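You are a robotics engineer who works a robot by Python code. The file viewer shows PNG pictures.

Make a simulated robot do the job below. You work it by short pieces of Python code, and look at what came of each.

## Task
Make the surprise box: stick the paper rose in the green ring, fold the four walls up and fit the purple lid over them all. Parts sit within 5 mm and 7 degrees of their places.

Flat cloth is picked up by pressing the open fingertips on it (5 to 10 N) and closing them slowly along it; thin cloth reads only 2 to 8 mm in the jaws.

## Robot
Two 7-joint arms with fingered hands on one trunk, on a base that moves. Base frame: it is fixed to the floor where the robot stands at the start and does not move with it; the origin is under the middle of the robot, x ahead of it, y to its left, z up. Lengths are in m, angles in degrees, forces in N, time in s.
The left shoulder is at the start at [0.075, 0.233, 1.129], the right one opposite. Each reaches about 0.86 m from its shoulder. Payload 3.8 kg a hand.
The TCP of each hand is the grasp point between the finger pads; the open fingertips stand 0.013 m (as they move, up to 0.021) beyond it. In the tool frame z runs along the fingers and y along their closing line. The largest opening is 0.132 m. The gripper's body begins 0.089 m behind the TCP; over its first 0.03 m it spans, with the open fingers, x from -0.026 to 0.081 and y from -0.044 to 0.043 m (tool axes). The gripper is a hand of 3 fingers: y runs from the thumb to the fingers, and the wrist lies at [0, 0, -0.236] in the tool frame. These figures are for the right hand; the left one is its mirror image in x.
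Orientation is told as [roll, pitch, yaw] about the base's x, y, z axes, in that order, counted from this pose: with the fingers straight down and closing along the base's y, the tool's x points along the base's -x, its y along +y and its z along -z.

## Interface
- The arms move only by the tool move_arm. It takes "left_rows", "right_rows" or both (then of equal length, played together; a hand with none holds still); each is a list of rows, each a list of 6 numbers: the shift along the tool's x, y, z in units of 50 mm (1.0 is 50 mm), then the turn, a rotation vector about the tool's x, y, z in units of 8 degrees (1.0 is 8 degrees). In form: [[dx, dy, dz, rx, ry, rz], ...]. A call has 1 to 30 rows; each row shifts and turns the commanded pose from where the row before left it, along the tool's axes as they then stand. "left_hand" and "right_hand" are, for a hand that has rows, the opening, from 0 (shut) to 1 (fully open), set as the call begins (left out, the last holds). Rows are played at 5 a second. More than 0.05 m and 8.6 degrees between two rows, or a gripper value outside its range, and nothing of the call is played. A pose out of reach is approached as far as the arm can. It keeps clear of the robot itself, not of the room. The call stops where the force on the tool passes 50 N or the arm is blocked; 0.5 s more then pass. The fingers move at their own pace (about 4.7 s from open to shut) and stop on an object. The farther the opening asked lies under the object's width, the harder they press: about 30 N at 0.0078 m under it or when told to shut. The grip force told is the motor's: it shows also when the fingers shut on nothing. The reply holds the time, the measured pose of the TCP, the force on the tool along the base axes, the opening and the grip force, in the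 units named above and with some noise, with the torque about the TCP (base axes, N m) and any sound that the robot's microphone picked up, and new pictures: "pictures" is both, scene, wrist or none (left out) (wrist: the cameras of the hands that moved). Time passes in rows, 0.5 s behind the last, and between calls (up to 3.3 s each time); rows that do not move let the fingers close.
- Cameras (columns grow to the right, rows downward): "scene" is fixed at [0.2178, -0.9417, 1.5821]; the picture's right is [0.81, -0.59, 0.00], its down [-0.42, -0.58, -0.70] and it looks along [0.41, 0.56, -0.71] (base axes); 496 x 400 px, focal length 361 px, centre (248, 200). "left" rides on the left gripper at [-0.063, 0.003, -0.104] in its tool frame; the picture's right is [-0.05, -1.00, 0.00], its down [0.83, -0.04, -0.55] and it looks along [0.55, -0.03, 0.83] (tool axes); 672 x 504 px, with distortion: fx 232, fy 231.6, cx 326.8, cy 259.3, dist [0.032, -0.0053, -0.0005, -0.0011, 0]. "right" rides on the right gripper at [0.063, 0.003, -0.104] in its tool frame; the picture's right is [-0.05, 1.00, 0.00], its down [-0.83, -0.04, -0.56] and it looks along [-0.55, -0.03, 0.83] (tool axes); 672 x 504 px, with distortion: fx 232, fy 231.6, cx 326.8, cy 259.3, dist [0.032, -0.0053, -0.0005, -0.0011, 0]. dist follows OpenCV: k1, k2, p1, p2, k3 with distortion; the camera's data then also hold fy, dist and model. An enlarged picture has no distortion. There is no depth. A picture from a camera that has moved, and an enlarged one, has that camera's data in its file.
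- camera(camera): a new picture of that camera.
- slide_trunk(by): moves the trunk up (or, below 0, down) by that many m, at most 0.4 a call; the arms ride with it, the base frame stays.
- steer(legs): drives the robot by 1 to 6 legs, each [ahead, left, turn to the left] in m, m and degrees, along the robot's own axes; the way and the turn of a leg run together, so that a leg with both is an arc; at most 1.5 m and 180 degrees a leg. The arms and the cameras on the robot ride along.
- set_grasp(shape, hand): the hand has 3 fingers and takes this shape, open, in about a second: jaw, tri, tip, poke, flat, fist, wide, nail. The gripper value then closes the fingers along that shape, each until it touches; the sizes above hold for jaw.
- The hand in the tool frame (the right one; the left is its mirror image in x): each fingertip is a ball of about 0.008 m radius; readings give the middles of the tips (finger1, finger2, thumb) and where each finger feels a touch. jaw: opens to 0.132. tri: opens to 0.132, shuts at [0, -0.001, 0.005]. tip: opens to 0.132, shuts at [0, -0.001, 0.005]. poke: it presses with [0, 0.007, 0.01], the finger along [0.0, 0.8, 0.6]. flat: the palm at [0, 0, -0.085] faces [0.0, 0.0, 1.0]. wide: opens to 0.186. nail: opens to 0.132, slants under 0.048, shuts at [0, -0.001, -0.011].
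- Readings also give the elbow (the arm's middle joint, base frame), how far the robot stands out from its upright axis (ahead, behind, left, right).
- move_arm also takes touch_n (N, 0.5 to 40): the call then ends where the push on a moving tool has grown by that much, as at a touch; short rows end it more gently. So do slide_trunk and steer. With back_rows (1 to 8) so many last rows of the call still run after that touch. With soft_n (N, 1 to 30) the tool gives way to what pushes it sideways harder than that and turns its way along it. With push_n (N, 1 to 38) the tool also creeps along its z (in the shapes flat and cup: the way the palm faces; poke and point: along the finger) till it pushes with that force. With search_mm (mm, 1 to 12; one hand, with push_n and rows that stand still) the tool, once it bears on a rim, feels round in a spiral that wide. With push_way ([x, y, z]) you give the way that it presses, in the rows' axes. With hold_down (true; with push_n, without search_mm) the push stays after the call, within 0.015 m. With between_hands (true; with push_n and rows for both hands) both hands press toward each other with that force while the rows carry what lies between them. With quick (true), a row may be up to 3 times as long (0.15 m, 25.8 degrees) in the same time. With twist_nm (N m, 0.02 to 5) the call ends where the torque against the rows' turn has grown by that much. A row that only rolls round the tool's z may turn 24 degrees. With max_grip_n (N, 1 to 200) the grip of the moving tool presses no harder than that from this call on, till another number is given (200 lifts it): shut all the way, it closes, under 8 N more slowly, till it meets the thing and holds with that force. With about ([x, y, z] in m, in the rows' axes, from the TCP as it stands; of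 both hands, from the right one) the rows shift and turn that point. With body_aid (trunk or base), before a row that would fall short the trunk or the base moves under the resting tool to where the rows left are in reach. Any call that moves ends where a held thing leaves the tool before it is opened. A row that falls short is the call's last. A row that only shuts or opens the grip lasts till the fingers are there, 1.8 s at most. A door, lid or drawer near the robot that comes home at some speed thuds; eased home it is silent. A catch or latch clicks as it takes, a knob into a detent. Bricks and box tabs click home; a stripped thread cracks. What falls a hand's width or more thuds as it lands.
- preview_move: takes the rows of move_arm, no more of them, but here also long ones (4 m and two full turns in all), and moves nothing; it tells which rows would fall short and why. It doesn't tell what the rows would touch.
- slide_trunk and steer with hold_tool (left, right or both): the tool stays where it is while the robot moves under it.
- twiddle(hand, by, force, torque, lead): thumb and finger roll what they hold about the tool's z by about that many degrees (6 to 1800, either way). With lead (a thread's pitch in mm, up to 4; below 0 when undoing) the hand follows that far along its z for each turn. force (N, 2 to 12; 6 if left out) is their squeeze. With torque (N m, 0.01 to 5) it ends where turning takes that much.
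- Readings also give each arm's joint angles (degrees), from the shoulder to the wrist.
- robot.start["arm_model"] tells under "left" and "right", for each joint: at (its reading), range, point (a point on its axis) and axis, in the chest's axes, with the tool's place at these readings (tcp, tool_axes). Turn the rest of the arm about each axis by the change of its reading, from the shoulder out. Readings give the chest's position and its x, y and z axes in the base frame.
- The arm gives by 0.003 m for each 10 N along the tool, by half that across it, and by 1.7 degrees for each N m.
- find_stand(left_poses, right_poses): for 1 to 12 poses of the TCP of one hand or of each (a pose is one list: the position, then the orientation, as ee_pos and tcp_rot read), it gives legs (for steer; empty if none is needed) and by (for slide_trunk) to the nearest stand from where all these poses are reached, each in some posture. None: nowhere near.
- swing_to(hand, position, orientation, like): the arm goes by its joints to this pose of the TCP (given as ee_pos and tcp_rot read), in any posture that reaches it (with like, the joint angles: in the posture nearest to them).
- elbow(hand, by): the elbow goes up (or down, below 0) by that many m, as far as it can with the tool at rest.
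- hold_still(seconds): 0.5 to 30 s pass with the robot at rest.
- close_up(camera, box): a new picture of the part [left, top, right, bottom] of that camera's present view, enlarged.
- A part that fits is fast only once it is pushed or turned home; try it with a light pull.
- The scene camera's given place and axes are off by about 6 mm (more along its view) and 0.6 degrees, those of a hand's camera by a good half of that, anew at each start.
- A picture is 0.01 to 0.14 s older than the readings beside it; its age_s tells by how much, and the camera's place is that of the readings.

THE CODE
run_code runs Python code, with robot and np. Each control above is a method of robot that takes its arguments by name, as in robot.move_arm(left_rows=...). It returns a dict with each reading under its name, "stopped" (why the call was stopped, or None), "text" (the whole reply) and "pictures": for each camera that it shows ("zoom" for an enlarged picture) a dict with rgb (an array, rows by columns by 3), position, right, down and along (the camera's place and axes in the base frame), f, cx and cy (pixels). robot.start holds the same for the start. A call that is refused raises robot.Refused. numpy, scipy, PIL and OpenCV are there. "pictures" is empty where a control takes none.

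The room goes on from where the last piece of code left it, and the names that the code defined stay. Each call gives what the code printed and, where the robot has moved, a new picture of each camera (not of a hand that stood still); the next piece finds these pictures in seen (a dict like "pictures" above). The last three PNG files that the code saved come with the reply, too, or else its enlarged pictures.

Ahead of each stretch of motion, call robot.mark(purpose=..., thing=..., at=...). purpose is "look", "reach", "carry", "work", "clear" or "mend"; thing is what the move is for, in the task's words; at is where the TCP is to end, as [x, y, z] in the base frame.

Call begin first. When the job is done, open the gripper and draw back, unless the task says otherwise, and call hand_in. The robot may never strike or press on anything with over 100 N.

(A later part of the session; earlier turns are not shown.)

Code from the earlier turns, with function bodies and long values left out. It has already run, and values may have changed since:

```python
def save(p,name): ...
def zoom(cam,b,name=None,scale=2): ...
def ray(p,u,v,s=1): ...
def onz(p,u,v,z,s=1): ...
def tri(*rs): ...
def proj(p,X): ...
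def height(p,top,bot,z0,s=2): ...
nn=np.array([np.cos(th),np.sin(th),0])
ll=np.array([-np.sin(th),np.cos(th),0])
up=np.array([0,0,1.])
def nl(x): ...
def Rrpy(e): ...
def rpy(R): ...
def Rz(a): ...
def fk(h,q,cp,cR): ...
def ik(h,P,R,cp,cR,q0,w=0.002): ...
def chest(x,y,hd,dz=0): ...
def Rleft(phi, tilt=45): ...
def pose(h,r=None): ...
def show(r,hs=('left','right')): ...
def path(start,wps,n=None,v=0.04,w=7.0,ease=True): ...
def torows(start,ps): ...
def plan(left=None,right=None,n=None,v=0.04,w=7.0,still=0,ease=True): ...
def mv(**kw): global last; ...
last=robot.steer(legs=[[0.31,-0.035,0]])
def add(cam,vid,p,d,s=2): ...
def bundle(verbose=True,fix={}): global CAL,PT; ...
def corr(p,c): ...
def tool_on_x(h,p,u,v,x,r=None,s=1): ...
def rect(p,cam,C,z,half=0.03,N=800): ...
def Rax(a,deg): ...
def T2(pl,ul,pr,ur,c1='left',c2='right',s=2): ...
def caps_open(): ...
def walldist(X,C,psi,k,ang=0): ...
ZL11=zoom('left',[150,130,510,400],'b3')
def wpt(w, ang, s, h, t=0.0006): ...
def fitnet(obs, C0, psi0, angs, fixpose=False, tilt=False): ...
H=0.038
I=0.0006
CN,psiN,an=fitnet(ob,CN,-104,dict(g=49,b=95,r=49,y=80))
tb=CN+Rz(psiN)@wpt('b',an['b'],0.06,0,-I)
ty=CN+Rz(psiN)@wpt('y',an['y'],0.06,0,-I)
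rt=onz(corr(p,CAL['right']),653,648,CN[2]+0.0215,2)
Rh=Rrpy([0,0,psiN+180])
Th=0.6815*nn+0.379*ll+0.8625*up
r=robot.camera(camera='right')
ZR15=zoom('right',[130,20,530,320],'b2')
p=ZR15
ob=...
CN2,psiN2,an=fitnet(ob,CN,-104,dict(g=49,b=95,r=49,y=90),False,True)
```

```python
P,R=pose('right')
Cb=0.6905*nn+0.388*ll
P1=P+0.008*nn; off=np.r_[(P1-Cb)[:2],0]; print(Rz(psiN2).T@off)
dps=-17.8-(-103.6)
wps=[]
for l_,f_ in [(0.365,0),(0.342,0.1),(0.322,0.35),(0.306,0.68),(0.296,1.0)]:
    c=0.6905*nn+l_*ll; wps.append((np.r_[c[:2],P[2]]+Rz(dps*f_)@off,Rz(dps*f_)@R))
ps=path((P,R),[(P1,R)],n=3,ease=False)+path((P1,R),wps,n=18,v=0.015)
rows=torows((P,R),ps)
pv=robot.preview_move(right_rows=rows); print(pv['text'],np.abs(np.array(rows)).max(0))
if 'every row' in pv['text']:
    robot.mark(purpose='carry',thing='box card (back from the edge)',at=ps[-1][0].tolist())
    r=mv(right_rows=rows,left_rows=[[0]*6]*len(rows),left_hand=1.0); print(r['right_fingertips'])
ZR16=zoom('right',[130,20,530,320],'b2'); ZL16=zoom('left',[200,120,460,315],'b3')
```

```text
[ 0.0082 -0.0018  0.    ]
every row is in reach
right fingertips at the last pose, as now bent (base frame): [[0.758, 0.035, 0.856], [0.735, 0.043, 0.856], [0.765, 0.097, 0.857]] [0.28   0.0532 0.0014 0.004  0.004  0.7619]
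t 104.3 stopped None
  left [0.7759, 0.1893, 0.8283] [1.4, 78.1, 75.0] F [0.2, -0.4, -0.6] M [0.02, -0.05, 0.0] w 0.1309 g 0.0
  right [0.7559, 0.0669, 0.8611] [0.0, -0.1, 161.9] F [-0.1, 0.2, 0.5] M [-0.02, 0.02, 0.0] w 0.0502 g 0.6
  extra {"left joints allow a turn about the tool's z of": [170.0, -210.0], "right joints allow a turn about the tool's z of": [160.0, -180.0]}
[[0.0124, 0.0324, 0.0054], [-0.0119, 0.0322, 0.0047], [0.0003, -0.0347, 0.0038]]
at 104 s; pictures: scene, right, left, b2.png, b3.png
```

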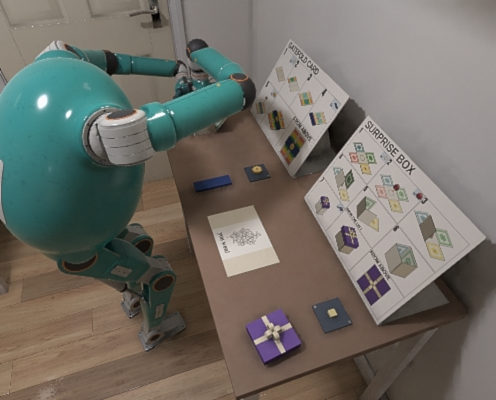

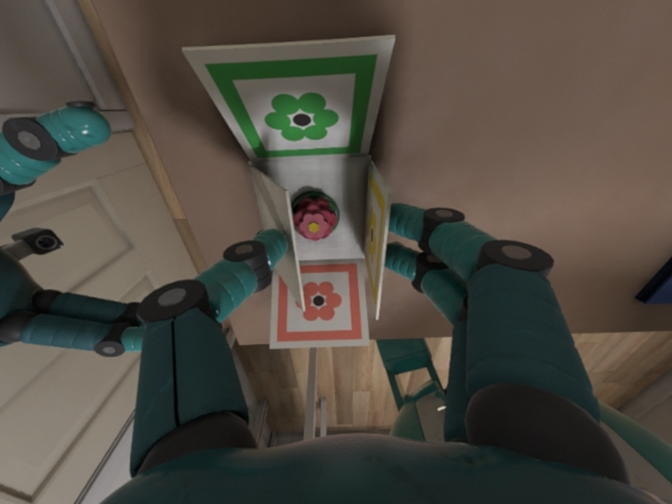

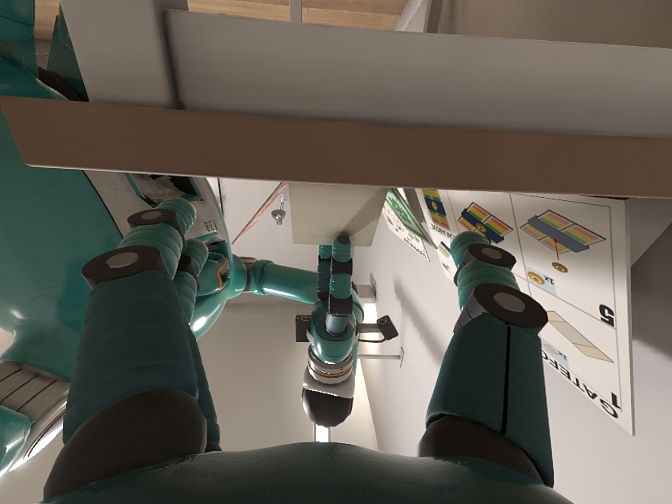

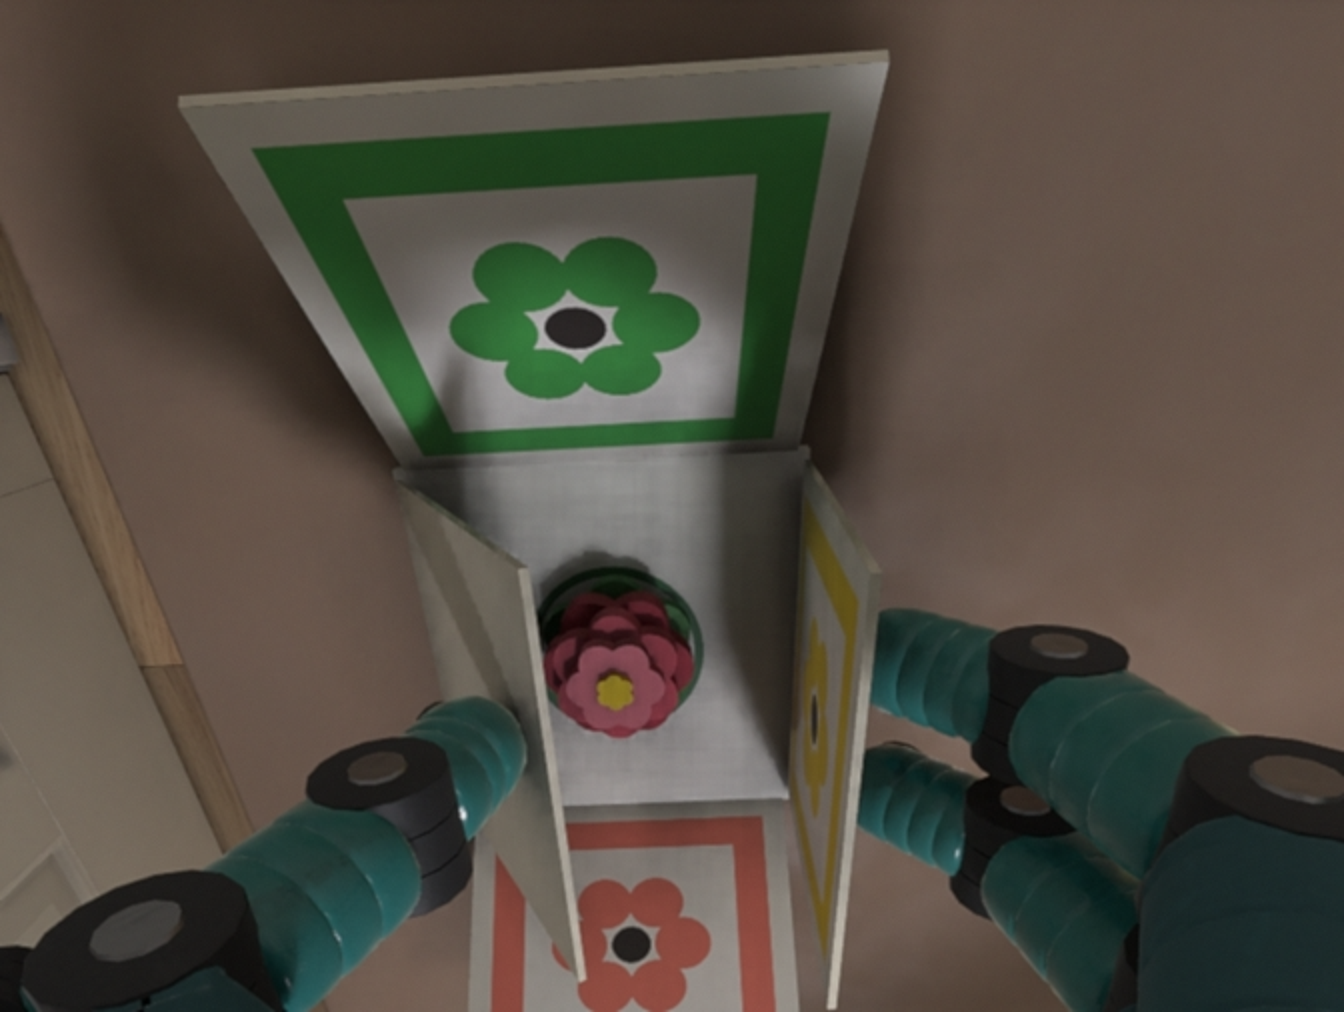

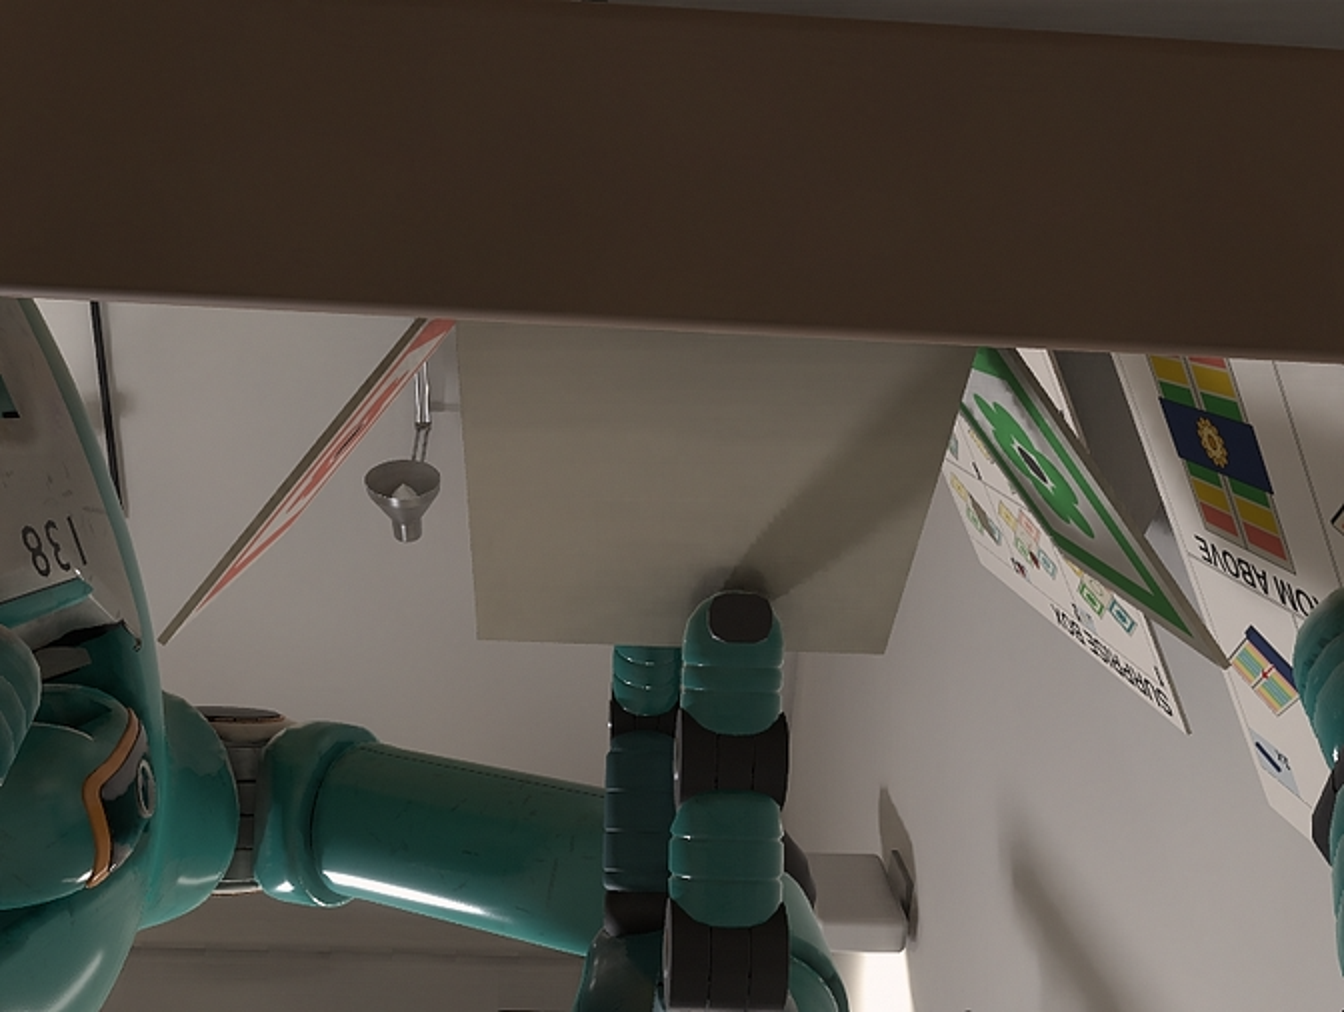

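```python
p=ZR16;q=ZL16
ob=[('right',p,'g',.035,0,I,(575,328)),('right',p,'r',.035,0,I,(631,944)),('right',p,'b',.07,-H,I,(528,567)),('right',p,'b',.07,H,I,(587,978)),('right',p,'y',.07,H,I,(869,572)),('right',p,'y',.07,-H,I,(828,1007)),('right',p,'g',0,.04,I,(392,469)),('right',p,'g',0,-.04,I,(810,448)),('right',p,'g',.07,H,I,(179,109)),('right',p,'g',.07,-H,I,(889,61)),
('left',q,'b',.07,H,-I,(477,639)),('left',q,'b',.07,-H,-I,(885,654)),('left',q,'r',.07,-H,I,(165,644)),('left',q,'g',.07,H,I,(1225,668))]
CN,psiN,an=fitnet(ob,0.69*nn+0.306*ll+0.8004*up,-17.8,dict(g=49,b=115,r=49,y=95),False,True)
print(nl(pose('right')[0]),nl(pose('left')[0]))
# extent of the right hand's camera housing (the left one is its mirror image)
P,R=pose('right'); qq=corr(ZL11,CAL['left']); P0=np.array([0.7712,0.1613,0.8285]); R0_=Rrpy([2.6,-0.1,174.6])
for u in [(903,895),(945,864),(962,872),(1014,972),(985,995)]:
    o,d=ray(qq,*u,2); o=R0_.T@(o-P0); d=R0_.T@d; print(o+d*(-0.008-o[1])/d[1])
```

```text
C [0.6918 0.3097 0.7996] psi -18.3 tilt [-0.  -0.1] {'b': 118.8, 'g': 47.7, 'r': 48.8, 'y': 92.2} maxres px 17.0
[0.6993 0.2948 0.8611] [0.6809 0.4174 0.8283]
[ 0.0558 -0.008  -0.1067]
[ 0.0668 -0.008  -0.0985]
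[ 0.0709 -0.008  -0.1003]
[ 0.0818 -0.008  -0.1234]
[ 0.0745 -0.008  -0.1293]
at 104 s; pictures: none, as the robot has not moved
```

```python
RLh=Rleft(-108,12); Lin=0.6875*nn+0.334*ll+0.8235*up
kw=plan(left=[(Lin+0.04*ll,RLh),(Lin,RLh)],n=9)
pv=robot.preview_move(**kw); print(pv['text'])
if 'every row' in pv['text']:
    robot.mark(purpose='reach',thing='red and green walls',at=Lin.tolist())
    r=mv(**kw); print(nl(pose('left')[0]))
ZR16=zoom('right',[130,20,530,320],'b2')
```

```text
every row is in reach
left fingertips at the last pose, as now bent (base frame): [[0.685, 0.13, 0.812], [0.684, 0.125, 0.835], [0.828, 0.082, 0.824]]
t 106.6 stopped None
  left [0.7562, 0.109, 0.8251] [1.6, 78.0, 73.8] F [0.0, -0.3, 0.3] M [-0.01, 0.04, 0.0] w 0.1309 g 0.0
  extra {"left joints allow a turn about the tool's z of": [170.0, -230.0]}
[0.6867 0.3349 0.8251]
at 107 s; pictures: scene, left, b2.png
```

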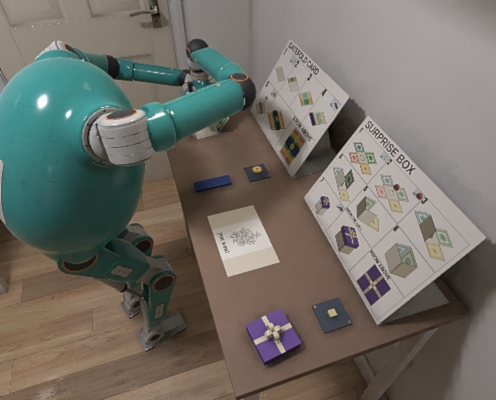

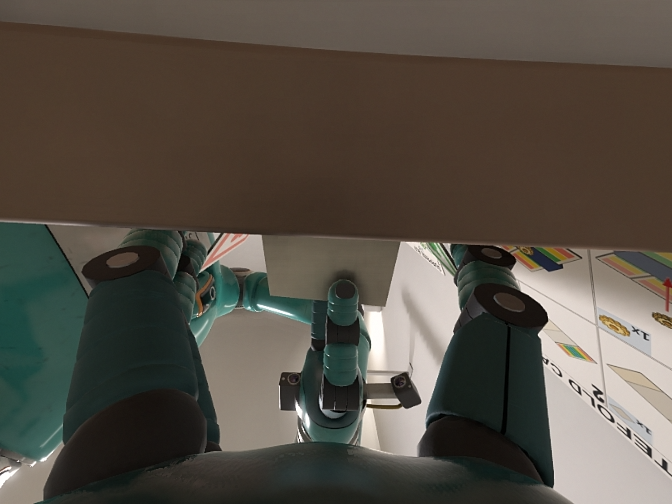

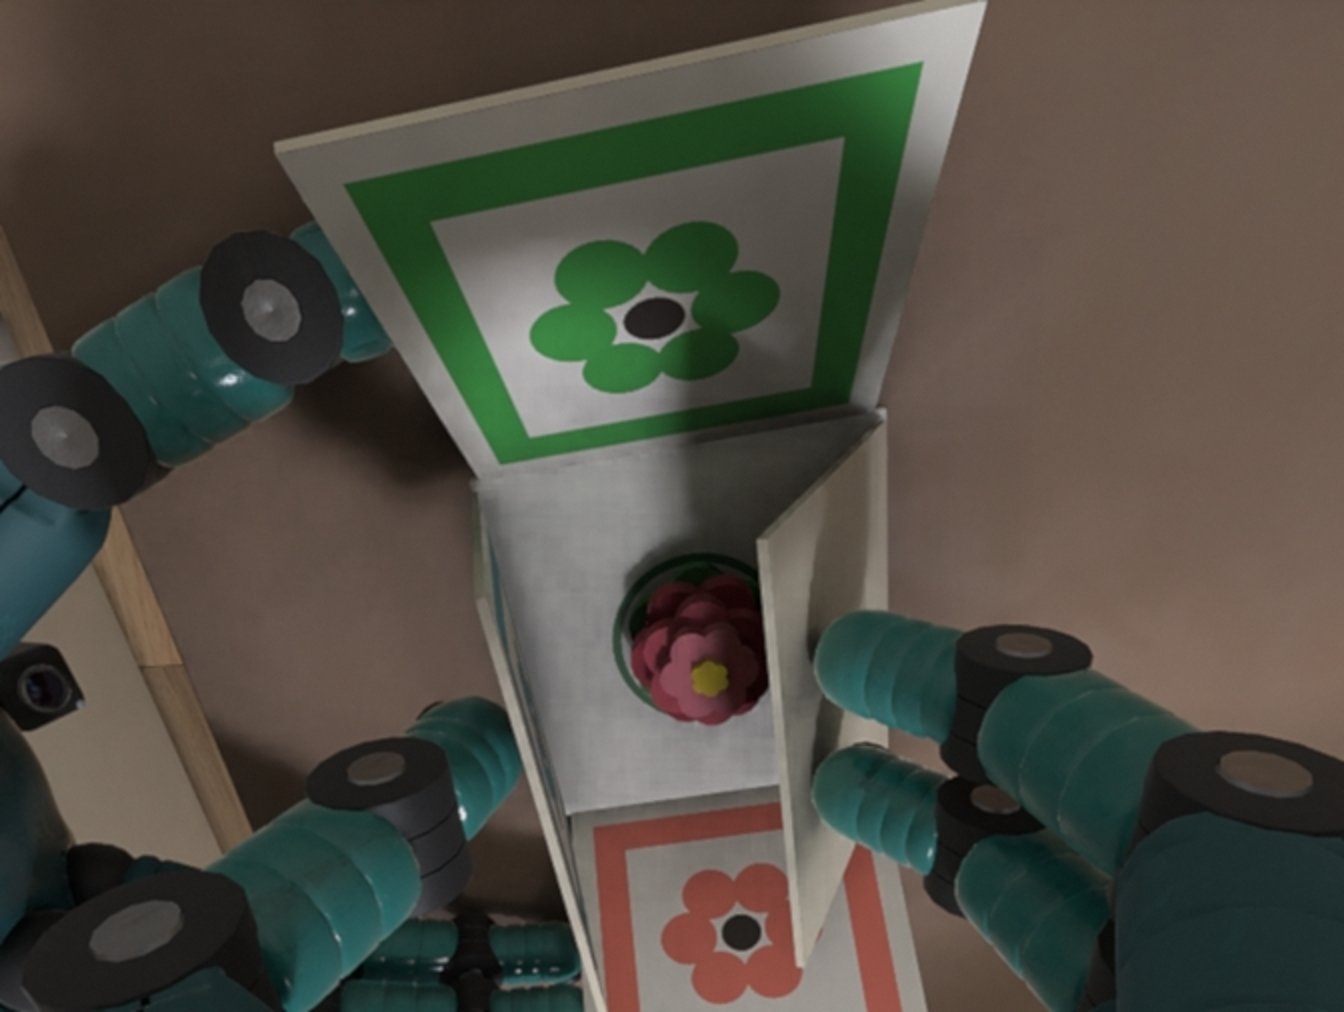

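```python
p=ZR16
ob=[('right',p,'g',.035,0,I,(654,318)),('right',p,'r',.035,0,I,(741,932)),('right',p,'b',.07,-H,I,(487,598)),('right',p,'y',.07,H,I,(757,540)),('right',p,'y',.07,-H,I,(797,966)),('right',p,'g',0,.04,I,(471,481)),('right',p,'g',0,-.04,I,(886,407)),('right',p,'g',.07,H,I,(275,155)),('right',p,'g',.07,-H,I,(987,2))]
CN,psiN,an=fitnet(ob,0.69*nn+0.295*ll+0.8004*up,-12,dict(g=49,b=100,r=49,y=115),False,True)
P,R=pose('left')
for nm,c in zip(('low','upp','thumb'),caps_open()):
    X=P+c[:,:3]@R.T; print(nm,[round(float((walldist(X,CN-[0,0,.0006],psiN,k,an['gbr'[k]])-c[:,3]).min()),4) for k in (0,2)],'tip',((X[-1]-CN)@Rz(psiN)))
```

```text
C [0.6939 0.2908 0.7994] psi -12.0 tilt [-0.2 -0.4] {'b': 102.0, 'g': 49.6, 'r': 42.5, 'y': 115.3} maxres px 3.1
low [0.1068, 0.0102] tip [-0.0767  0.0498  0.0133]
upp [0.1118, -0.0012] tip [-0.077   0.0448  0.0368]
thumb [-0.0024, 0.1026] tip [0.0715 0.0332 0.0244]
at 107 s; pictures: none, as the robot has not moved
```

```python
e1,e2=Rz(psiN)[:,0],Rz(psiN)[:,1]
RLh=Rleft(psiN-90,12); Lin=np.r_[CN[:2],0.826]+0.021*e2-0.002*e1
robot.mark(purpose='reach',thing='red and green walls',at=Lin.tolist())
last=robot.set_grasp(shape='wide',hand='left'); show(last,['left']); print(last['left_fingertips'])
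kw=plan(left=[(Lin,RLh)],n=5)
pv=robot.preview_move(**kw); print(pv['text'])
if 'every row' in pv['text']:
    r=mv(**kw,left_hand=0.85); print(nl(pose('left')[0]),r['left_fingertips'])
ZR16=zoom('right',[60,0,540,360],'b2')
```

```text
t 107.8 stopped None
  left [0.7563, 0.1092, 0.8252] [1.4, 78.0, 73.7] F [0.4, -0.2, 0.1] M [0.01, -0.02, -0.01] w 0.1855 g 0.0
[[-0.0116, 0.1022, -0.0124], [0.0123, 0.1019, -0.0121], [-0.0003, -0.1011, -0.0149]]
every row is in reach
left fingertips at the last pose, as now bent (base frame): [[0.655, 0.121, 0.816], [0.654, 0.117, 0.839], [0.854, 0.079, 0.829]]
t 109.2 stopped None
  left [0.752, 0.0861, 0.8266] [-0.5, 78.1, 77.3] F [0.0, 0.0, 0.7] M [-0.04, 0.03, 0.0] w 0.1592 g 0.1
  extra {"left joints allow a turn about the tool's z of": [180.0, -230.0]}
[0.6897 0.3119 0.8266] [[-0.0116, 0.0851, -0.0015], [0.0122, 0.0859, -0.002], [-0.0001, -0.088, -0.0036]]
at 109 s; pictures: scene, left, b2.png
```

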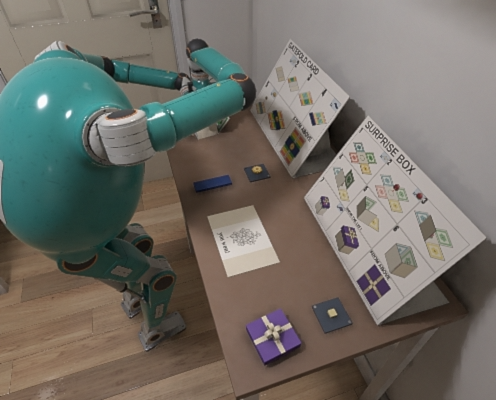

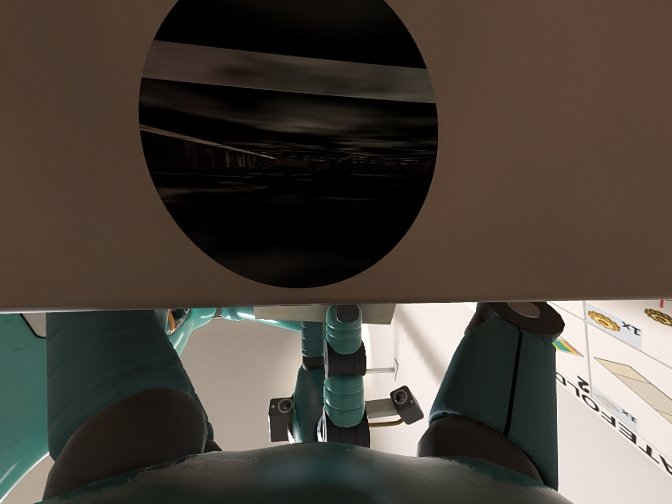

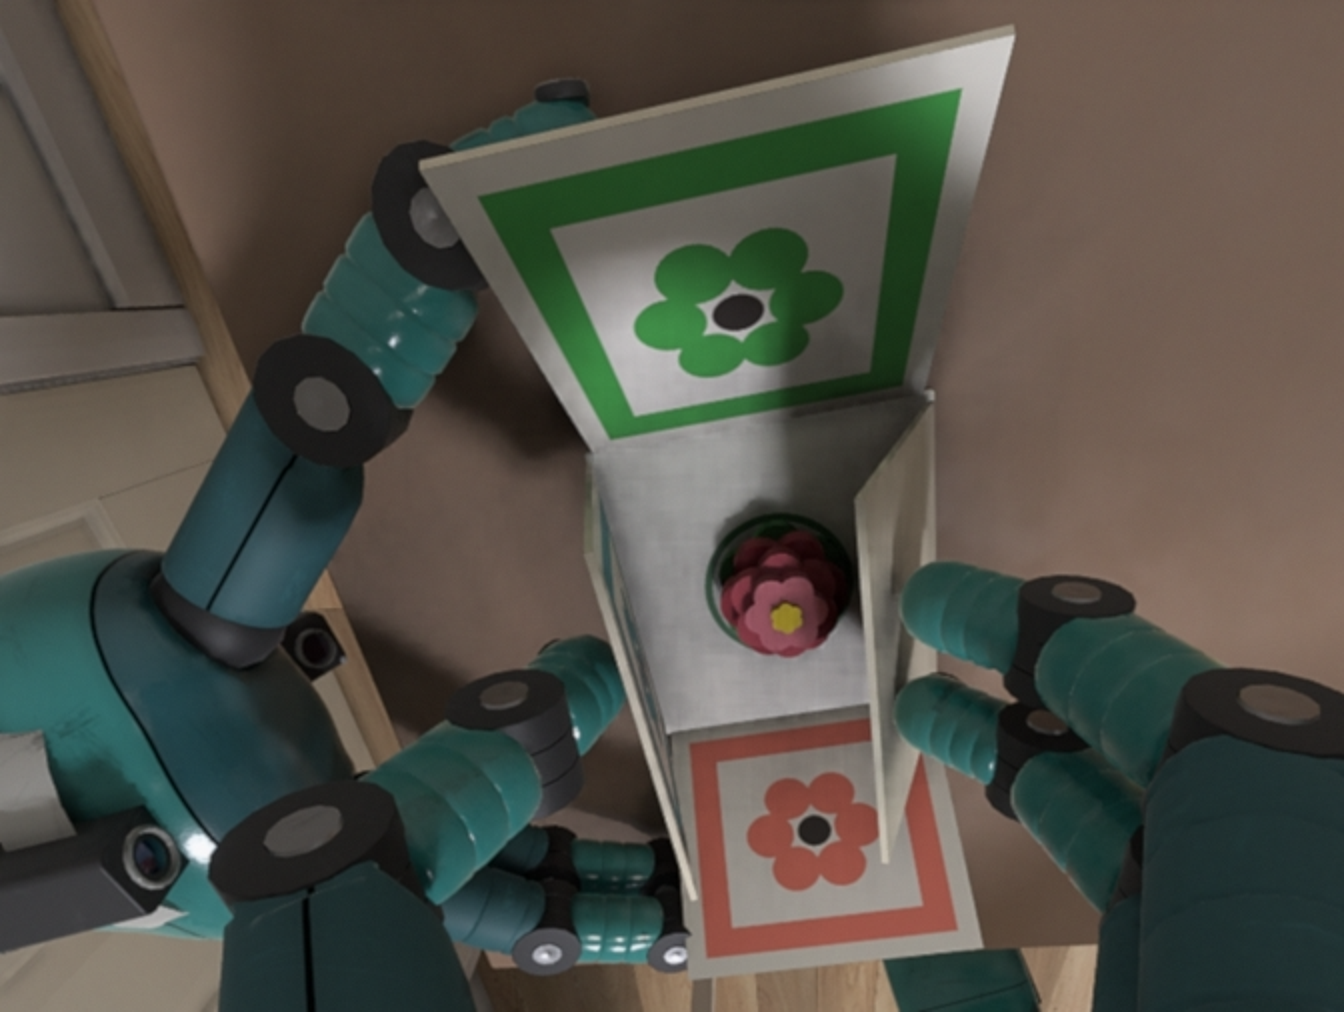

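```python
PL,RL_=pose('left')
robot.mark(purpose='work',thing='red and green walls (fold up)',at=(PL+[0,0,0.003]).tolist())
r=mv(**plan(left=[(PL+[0,0,0.001]+0.002*e1,RL_)],n=8,still=2),left_hand=0.55,max_grip_n=8); print(r['left_fingertips'],r['right_width'],r['right_wrist_force'])
ZR16=zoom('right',[60,0,540,360],'b2')
```

```text
t 112.5 stopped None
  left [0.7543, 0.0853, 0.8267] [-0.6, 78.1, 77.2] F [-0.2, 1.1, -0.4] M [0.02, 0.0, -0.01] w 0.0807 g 0.1
  extra {'left_mean force': [-0.06, 0.45, 0.1], 'left_touch': [[-0.0117, 0.0387, 0.0054], [0.0106, 0.0389, 0.0058], [0.0006, -0.0454, -0.0168]], 'right_mean force': [-0.1, 0.02, 0.08], "left joints allow a turn about the tool's z of": [180.0, -230.0]}
[[-0.012, 0.0477, 0.0043], [0.0124, 0.0459, 0.0058], [-0.0003, -0.0546, 0.0036]] 0.0501 [0.8, -0.7, -0.6]
at 112 s; pictures: scene, left, b2.png
```

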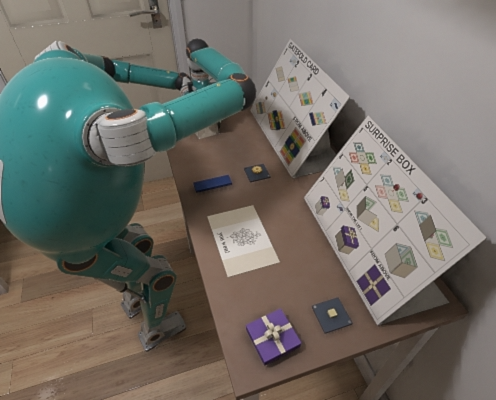

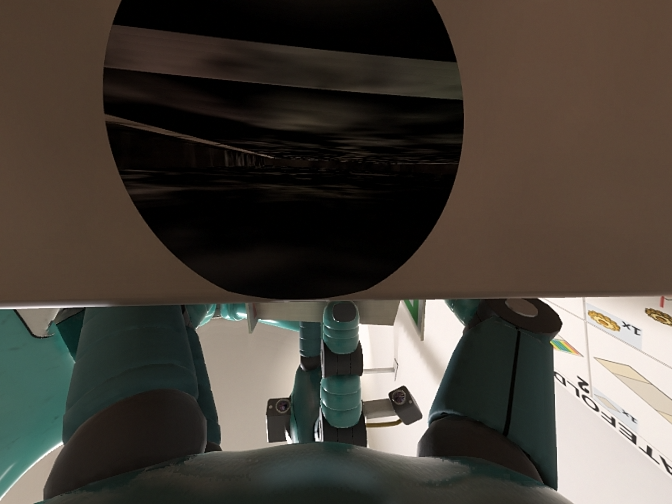

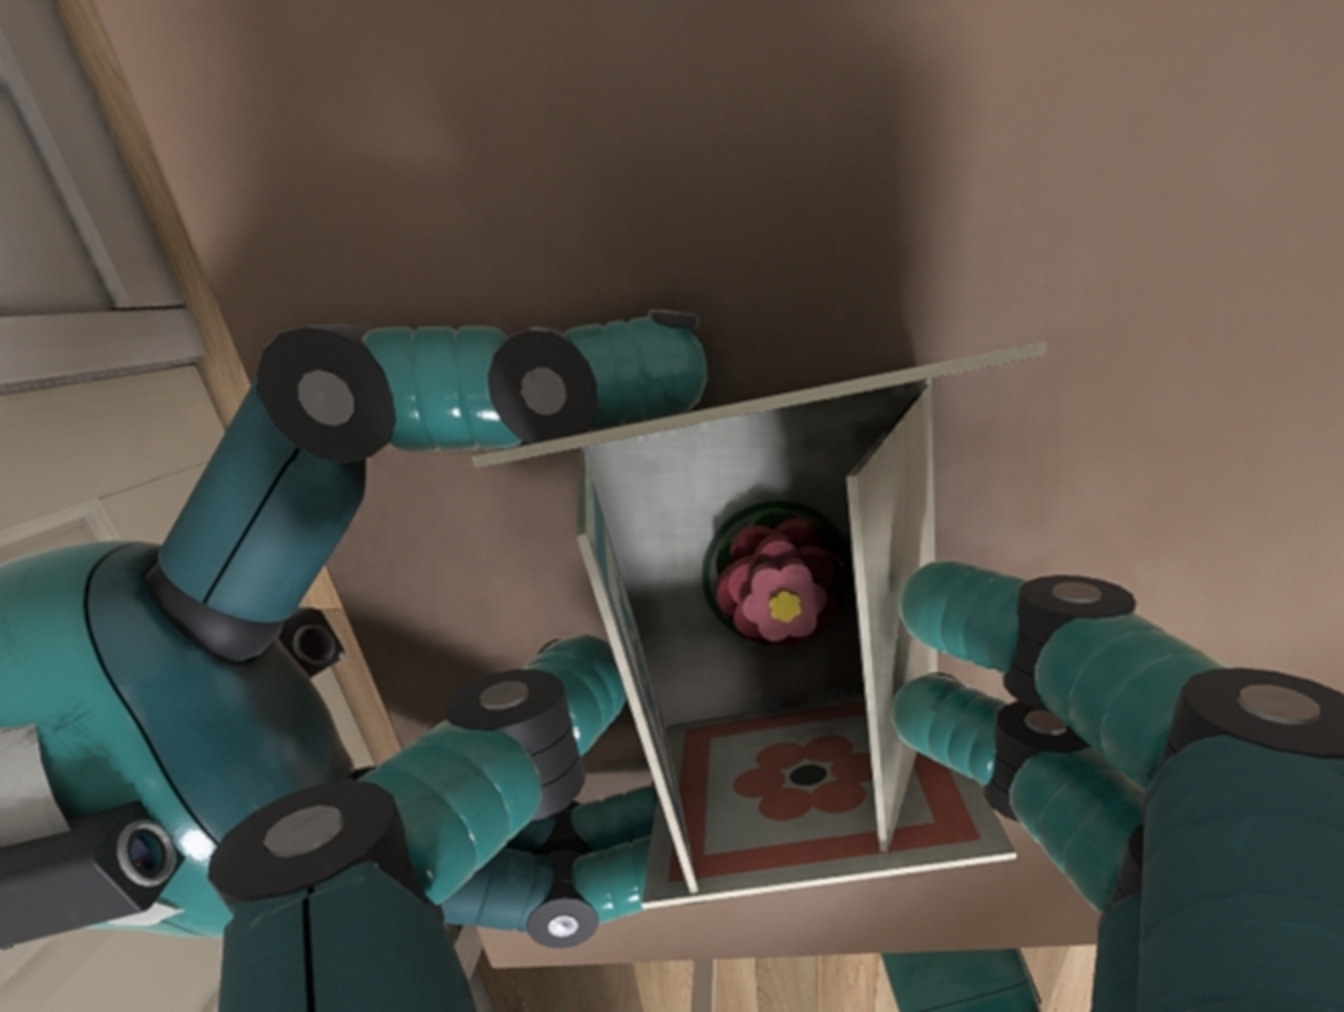

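```python
p=ZR16
ob=[('right',p,'r',.035,0,I,(807,775)),('right',p,'b',.07,-H,I,(590,538)),('right',p,'b',.07,H,I,(698,889)),('right',p,'y',.07,H,I,(847,478)),('right',p,'y',.07,-H,I,(879,847)),('right',p,'g',.07,H,I,(474,468)),('right',p,'g',.07,-H,I,(1046,353)),('right',p,'r',.07,H,I,(1016,852)),('right',p,'r',.07,-H,I,(641,904)),('right',p,'y',0,H,I,(928,382))]
CN,psiN,an=fitnet(ob,CN,-12,dict(g=80,b=100,r=90,y=110))
P,R=pose('right'); e1,e2=Rz(psiN)[:,0],Rz(psiN)[:,1]; print((P-CN)@Rz(psiN))
T=P-((P-CN)@e2)*e2
r=mv(**plan(right=[(T,Rrpy([0,0,psiN+180]))],n=4),right_hand=0.45); print(r['right_fingertips'])
ZR16=zoom('right',[60,0,540,360],'b1')
robot.mark(purpose='work',thing='four walls (clamp upright)',at=pose('left')[0].tolist())
r=mv(left_rows=[[0]*6]*5,left_hand=0.36,max_grip_n=14); print(r['left_fingertips'],r['right_width'],r['right_wrist_force'])
ZR16=zoom('right',[60,0,540,360],'b2')
```

```text
C [0.697  0.2901 0.7999] psi -10.8 tilt [ 0.  -0.1] {'b': 101.3, 'g': 81.4, 'r': 91.3, 'y': 112.7} maxres px 4.4
[0.0028 0.0044 0.0612]
t 113.7 stopped None
  right [0.755, 0.0624, 0.8609] [0.0, -0.1, 169.4] F [0.4, -0.7, 0.8] M [-0.01, -0.04, 0.02] w 0.0594 g 0.0
  extra {'left_touch': [None, [0.0108, 0.0387, 0.0051], [0.0012, -0.0466, -0.0166]], "right joints allow a turn about the tool's z of": [170.0, -170.0]}
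[[0.0117, 0.0373, 0.0054], [-0.0116, 0.0388, 0.0046], [0.0007, -0.0393, 0.0041]]
t 115.0 stopped None
  left [0.7543, 0.0852, 0.8267] [-0.6, 78.1, 77.2] F [-0.6, 0.1, 0.5] M [-0.02, -0.04, -0.02] w 0.0737 g 14.5
  extra {'left_mean force': [-0.14, -0.16, 0.21], 'left_touch': [[-0.0128, 0.0368, 0.0045], [0.0107, 0.036, 0.0048], [0.0003, -0.0432, 0.0033]], 'right_mean force': [0.11, 0.06, -0.04], "left joints allow a turn about the tool's z of": [180.0, -230.0]}
[[-0.0124, 0.0439, 0.0047], [0.0123, 0.0418, 0.0048], [0.0001, -0.0498, 0.0041]] 0.0598 [-0.4, -0.6, -0.7]
at 115 s; pictures: scene, right, left, b1.png, b2.png
```

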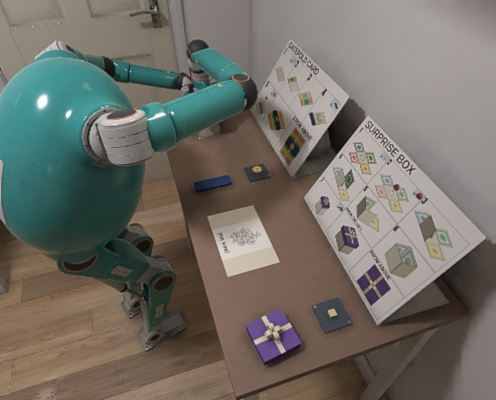

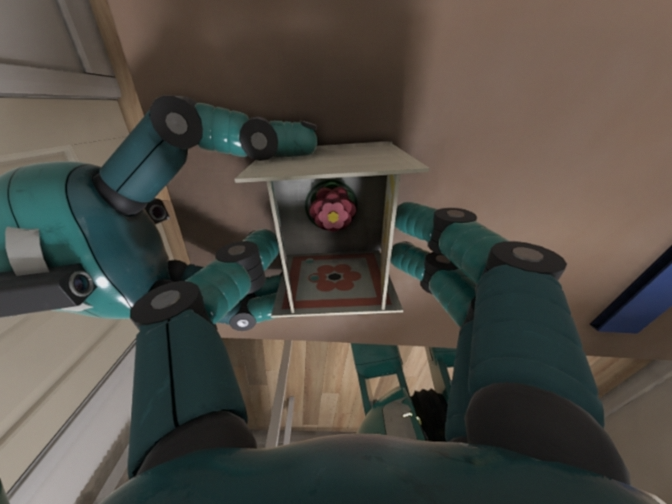

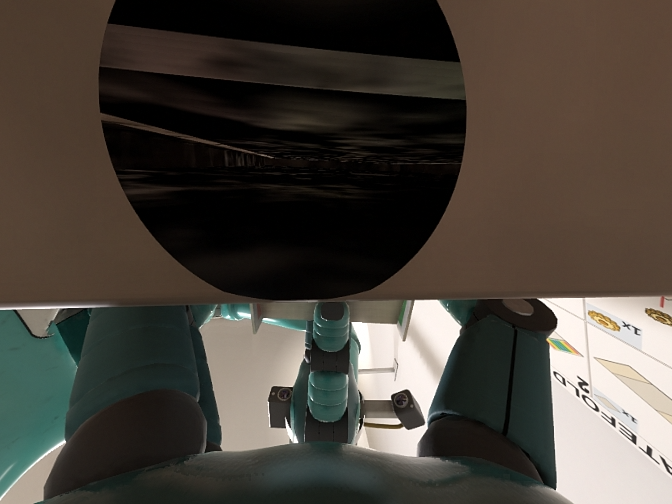

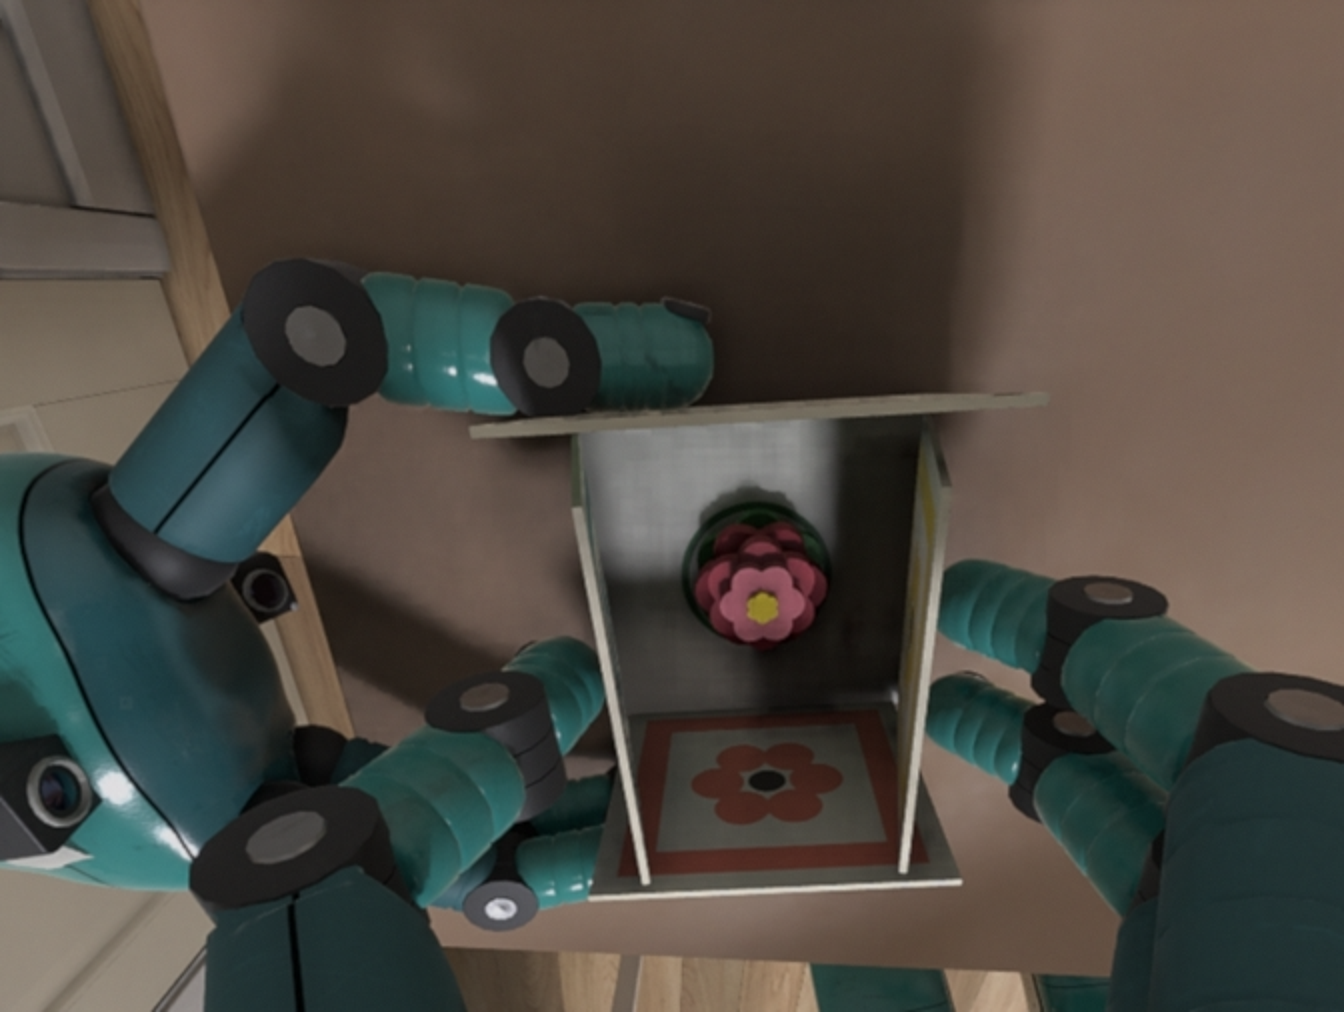

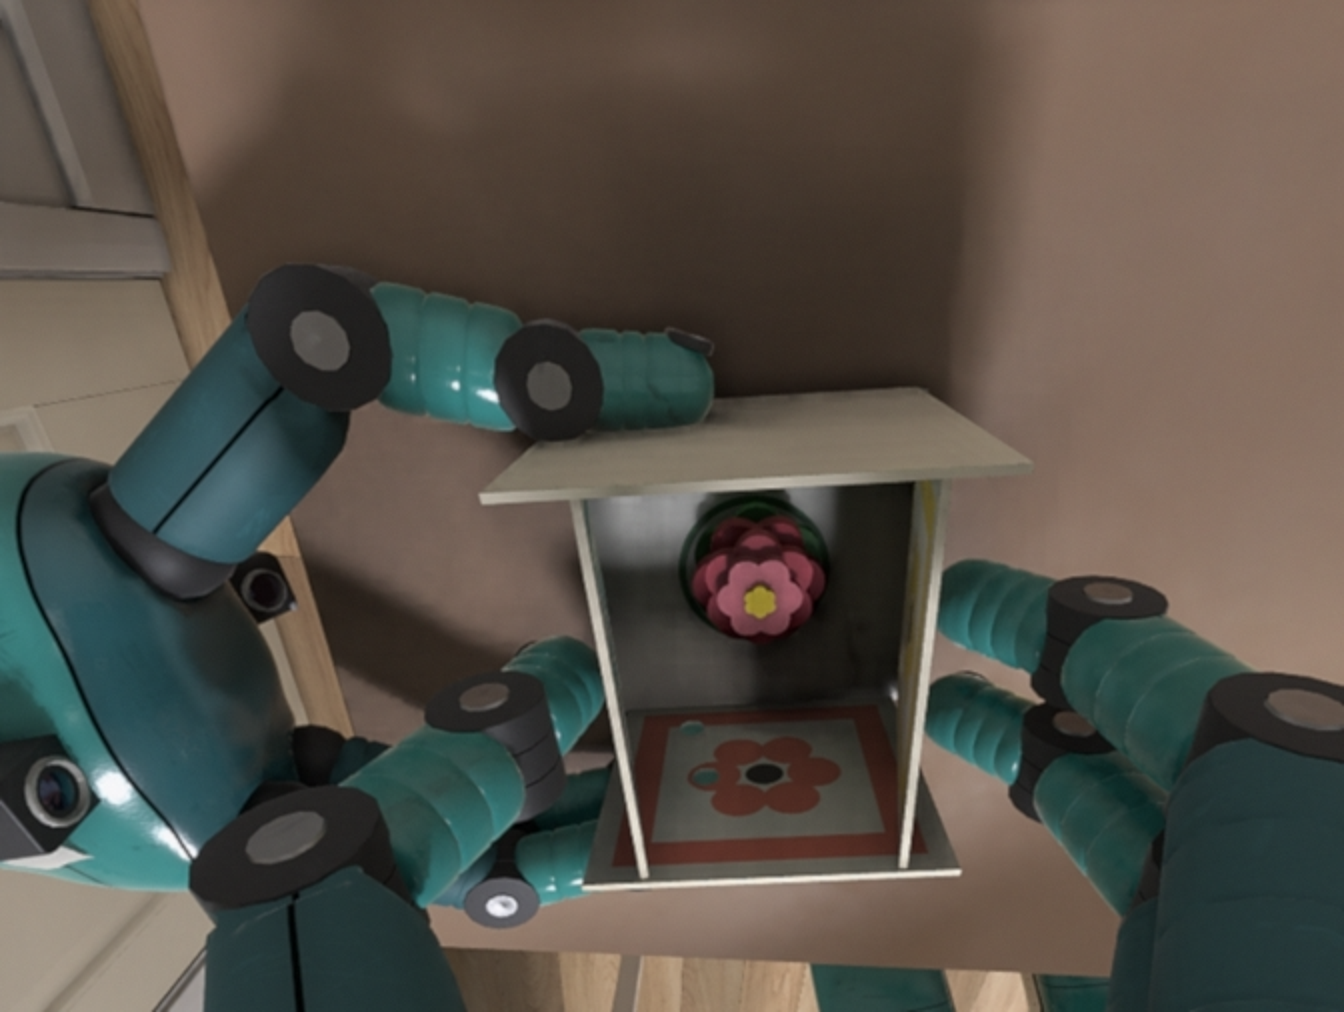

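```python
robot.mark(purpose='clear',thing='blue and yellow walls',at=(pose('right')[0]+[0,0,0.05]).tolist())
r=mv(right_rows=[[0]*6]*4,right_hand=0.52); print(r['right_fingertips'],r['left_gripper_force'],r['left_width'])
ZR17=zoom('right',[60,0,540,360],'b2')
```

```text
t 116.2 stopped None
  right [0.7547, 0.0623, 0.8607] [0.0, -0.1, 169.4] F [0.7, 0.3, 0.3] M [-0.01, -0.02, -0.03] w 0.0681 g 0.1
  extra {'left_mean force': [-0.32, -0.05, 0.11], 'left_touch': [[-0.0116, 0.0373, 0.0053], [0.011, 0.0365, 0.005], [0.0006, -0.044, 0.0039]], 'right_mean force': [0.0, -0.09, 0.32], "right joints allow a turn about the tool's z of": [170.0, -170.0]}
[[0.012, 0.0418, 0.0059], [-0.0118, 0.042, 0.005], [-0.0006, -0.0425, 0.0039]] 13.2 0.0736
at 116 s; pictures: scene, right, b2.png
```

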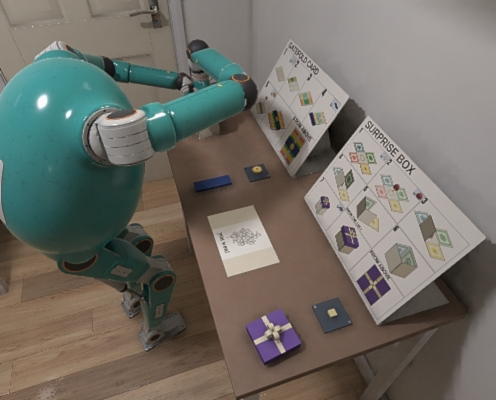

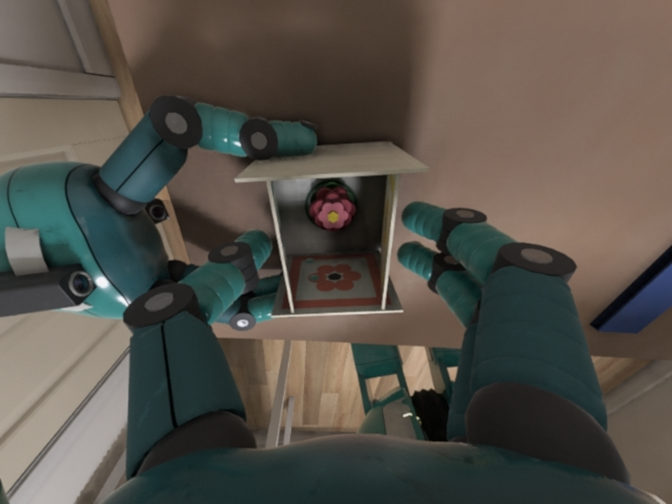

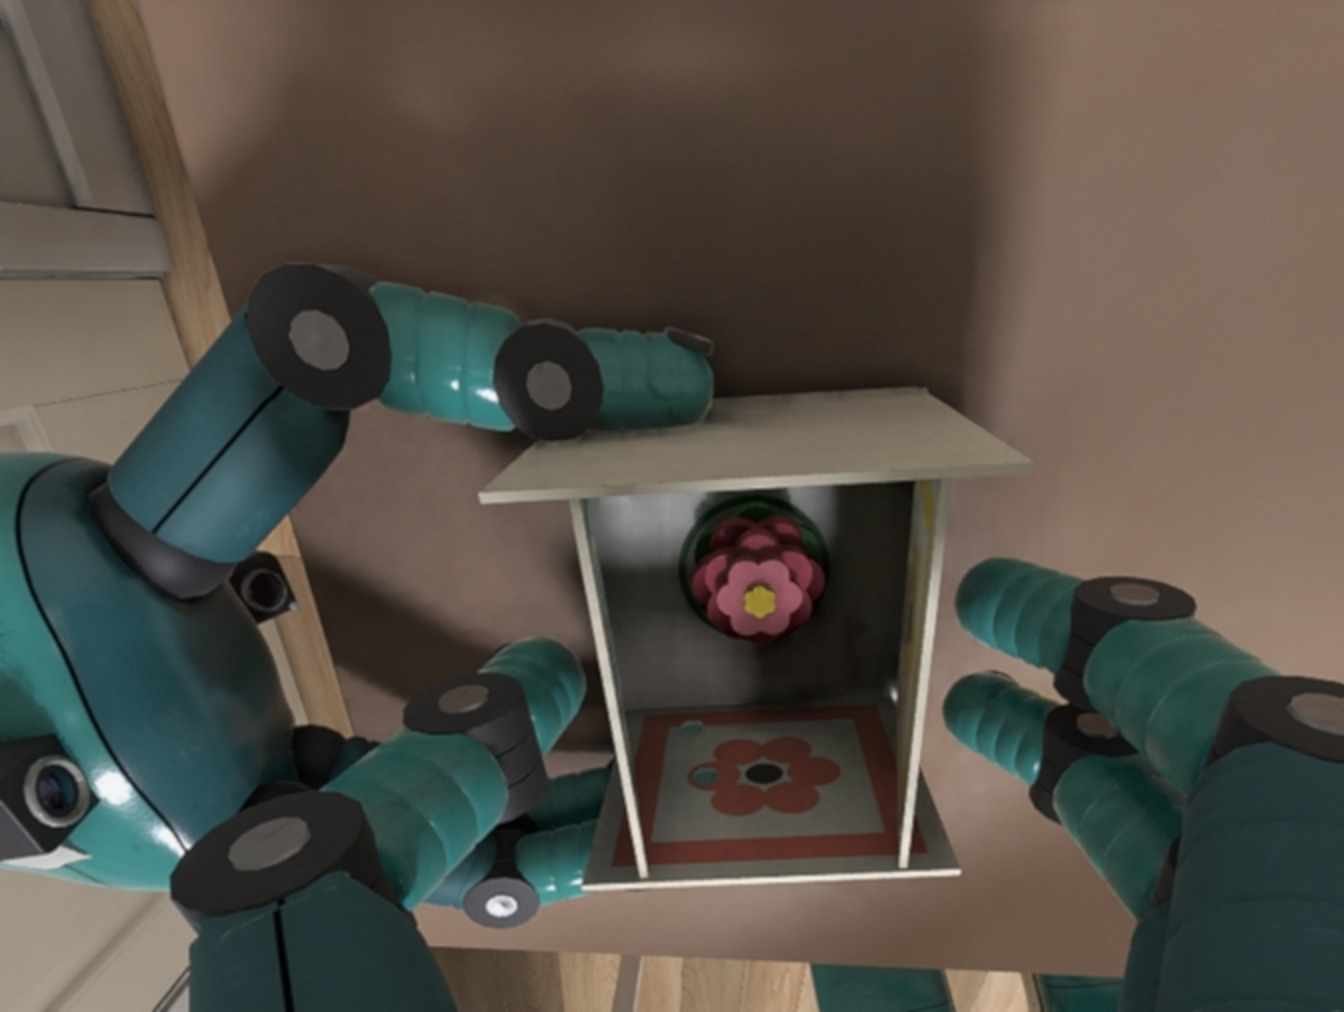

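```python
p=ZR17
ob=[('right',p,'r',.035,0,I,(764,774)),('right',p,'b',.07,H,I,(648,876)),('right',p,'y',.07,-H,I,(899,868)),('right',p,'g',.07,H,I,(480,503)),('right',p,'g',.07,-H,I,(1032,473)),('right',p,'r',.07,H,I,(960,870)),('right',p,'r',.07,-H,I,(583,884)),('right',p,'g',0,-H,-I,(918,388))]
CB,psiB,an=fitnet(ob,CN,-11,dict(g=91,b=100,r=91,y=100))
Pb,Rb=pose('right'); print((Pb-CB)@Rz(psiB))
Lc=np.array([PT[k] for k in ('l0','l1','l2','l3')]); LC=Lc.mean(0); print(Lc,LC,[np.linalg.norm(Lc[i]-Lc[i-1]) for i in range(4)])
ly=np.degrees(np.arctan2(*(Lc[2]+Lc[3]-Lc[0]-Lc[1])[1::-1])); print(ly)
Rl=Rrpy([0,0,ly+90])
wp=[(Pb+[0,0,0.045],Rb),(0.69*nn+0.2*ll+0.935*up,Rz(-8)@Rb),(0.655*nn-0.43*ll+0.92*up,Rz(6)@Rl),(np.r_[LC[:2],0.868],Rl)]
kw=plan(right=wp,v=0.04); print(len(kw['right_rows']),np.linalg.norm(np.array(kw['right_rows'])[:,:3],axis=1).max())
pv=robot.preview_move(**kw); print(pv['text'])
if 'every row' in pv['text']:
    robot.mark(purpose='reach',thing='purple lid',at=[float(LC[0]),float(LC[1]),0.816])
    r=mv(**kw,right_hand=0.82); print(r['left_width'],r['left_gripper_force'],r['left_ee_pos'],r['left_wrist_force'])
    ZR18=zoom('right',[160,50,500,305],'b2'); zoom('scene',[165,85,250,155],'b3')
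```

```text
C [0.6966 0.2917 0.8003] psi -10.6 tilt [ 0. -0.] {'b': 102.1, 'g': 90.7, 'r': 91.3, 'y': 100.9} maxres px 1.1
[ 0.0027 -0.0021  0.0604]
[[ 0.4204 -0.6448  0.8208]
 [ 0.4052 -0.7315  0.8208]
 [ 0.492  -0.7468  0.8207]
 [ 0.5075 -0.66    0.8208]] [ 0.4563 -0.6958  0.8208] [np.float64(0.08837271768861472), np.float64(0.08803515107664711), np.float64(0.08815423858291313), np.float64(0.08817899389402846)]
-9.944972939331029
24 0.9864139641913624
right hand would fall short: row 12, 13 (row 12: joint 4, 6 at its end (1 is at the shoulder); short by 0.021 m and 2.0 degrees; another posture of the arm reaches the last pose; with body_aid the robot looks for a place from which the rows are in reach)
right fingertips at the last pose, as now bent (base frame): [[0.413, -0.701, 0.866], [0.417, -0.677, 0.866], [0.499, -0.704, 0.867]]
at 116 s; pictures: scene
```

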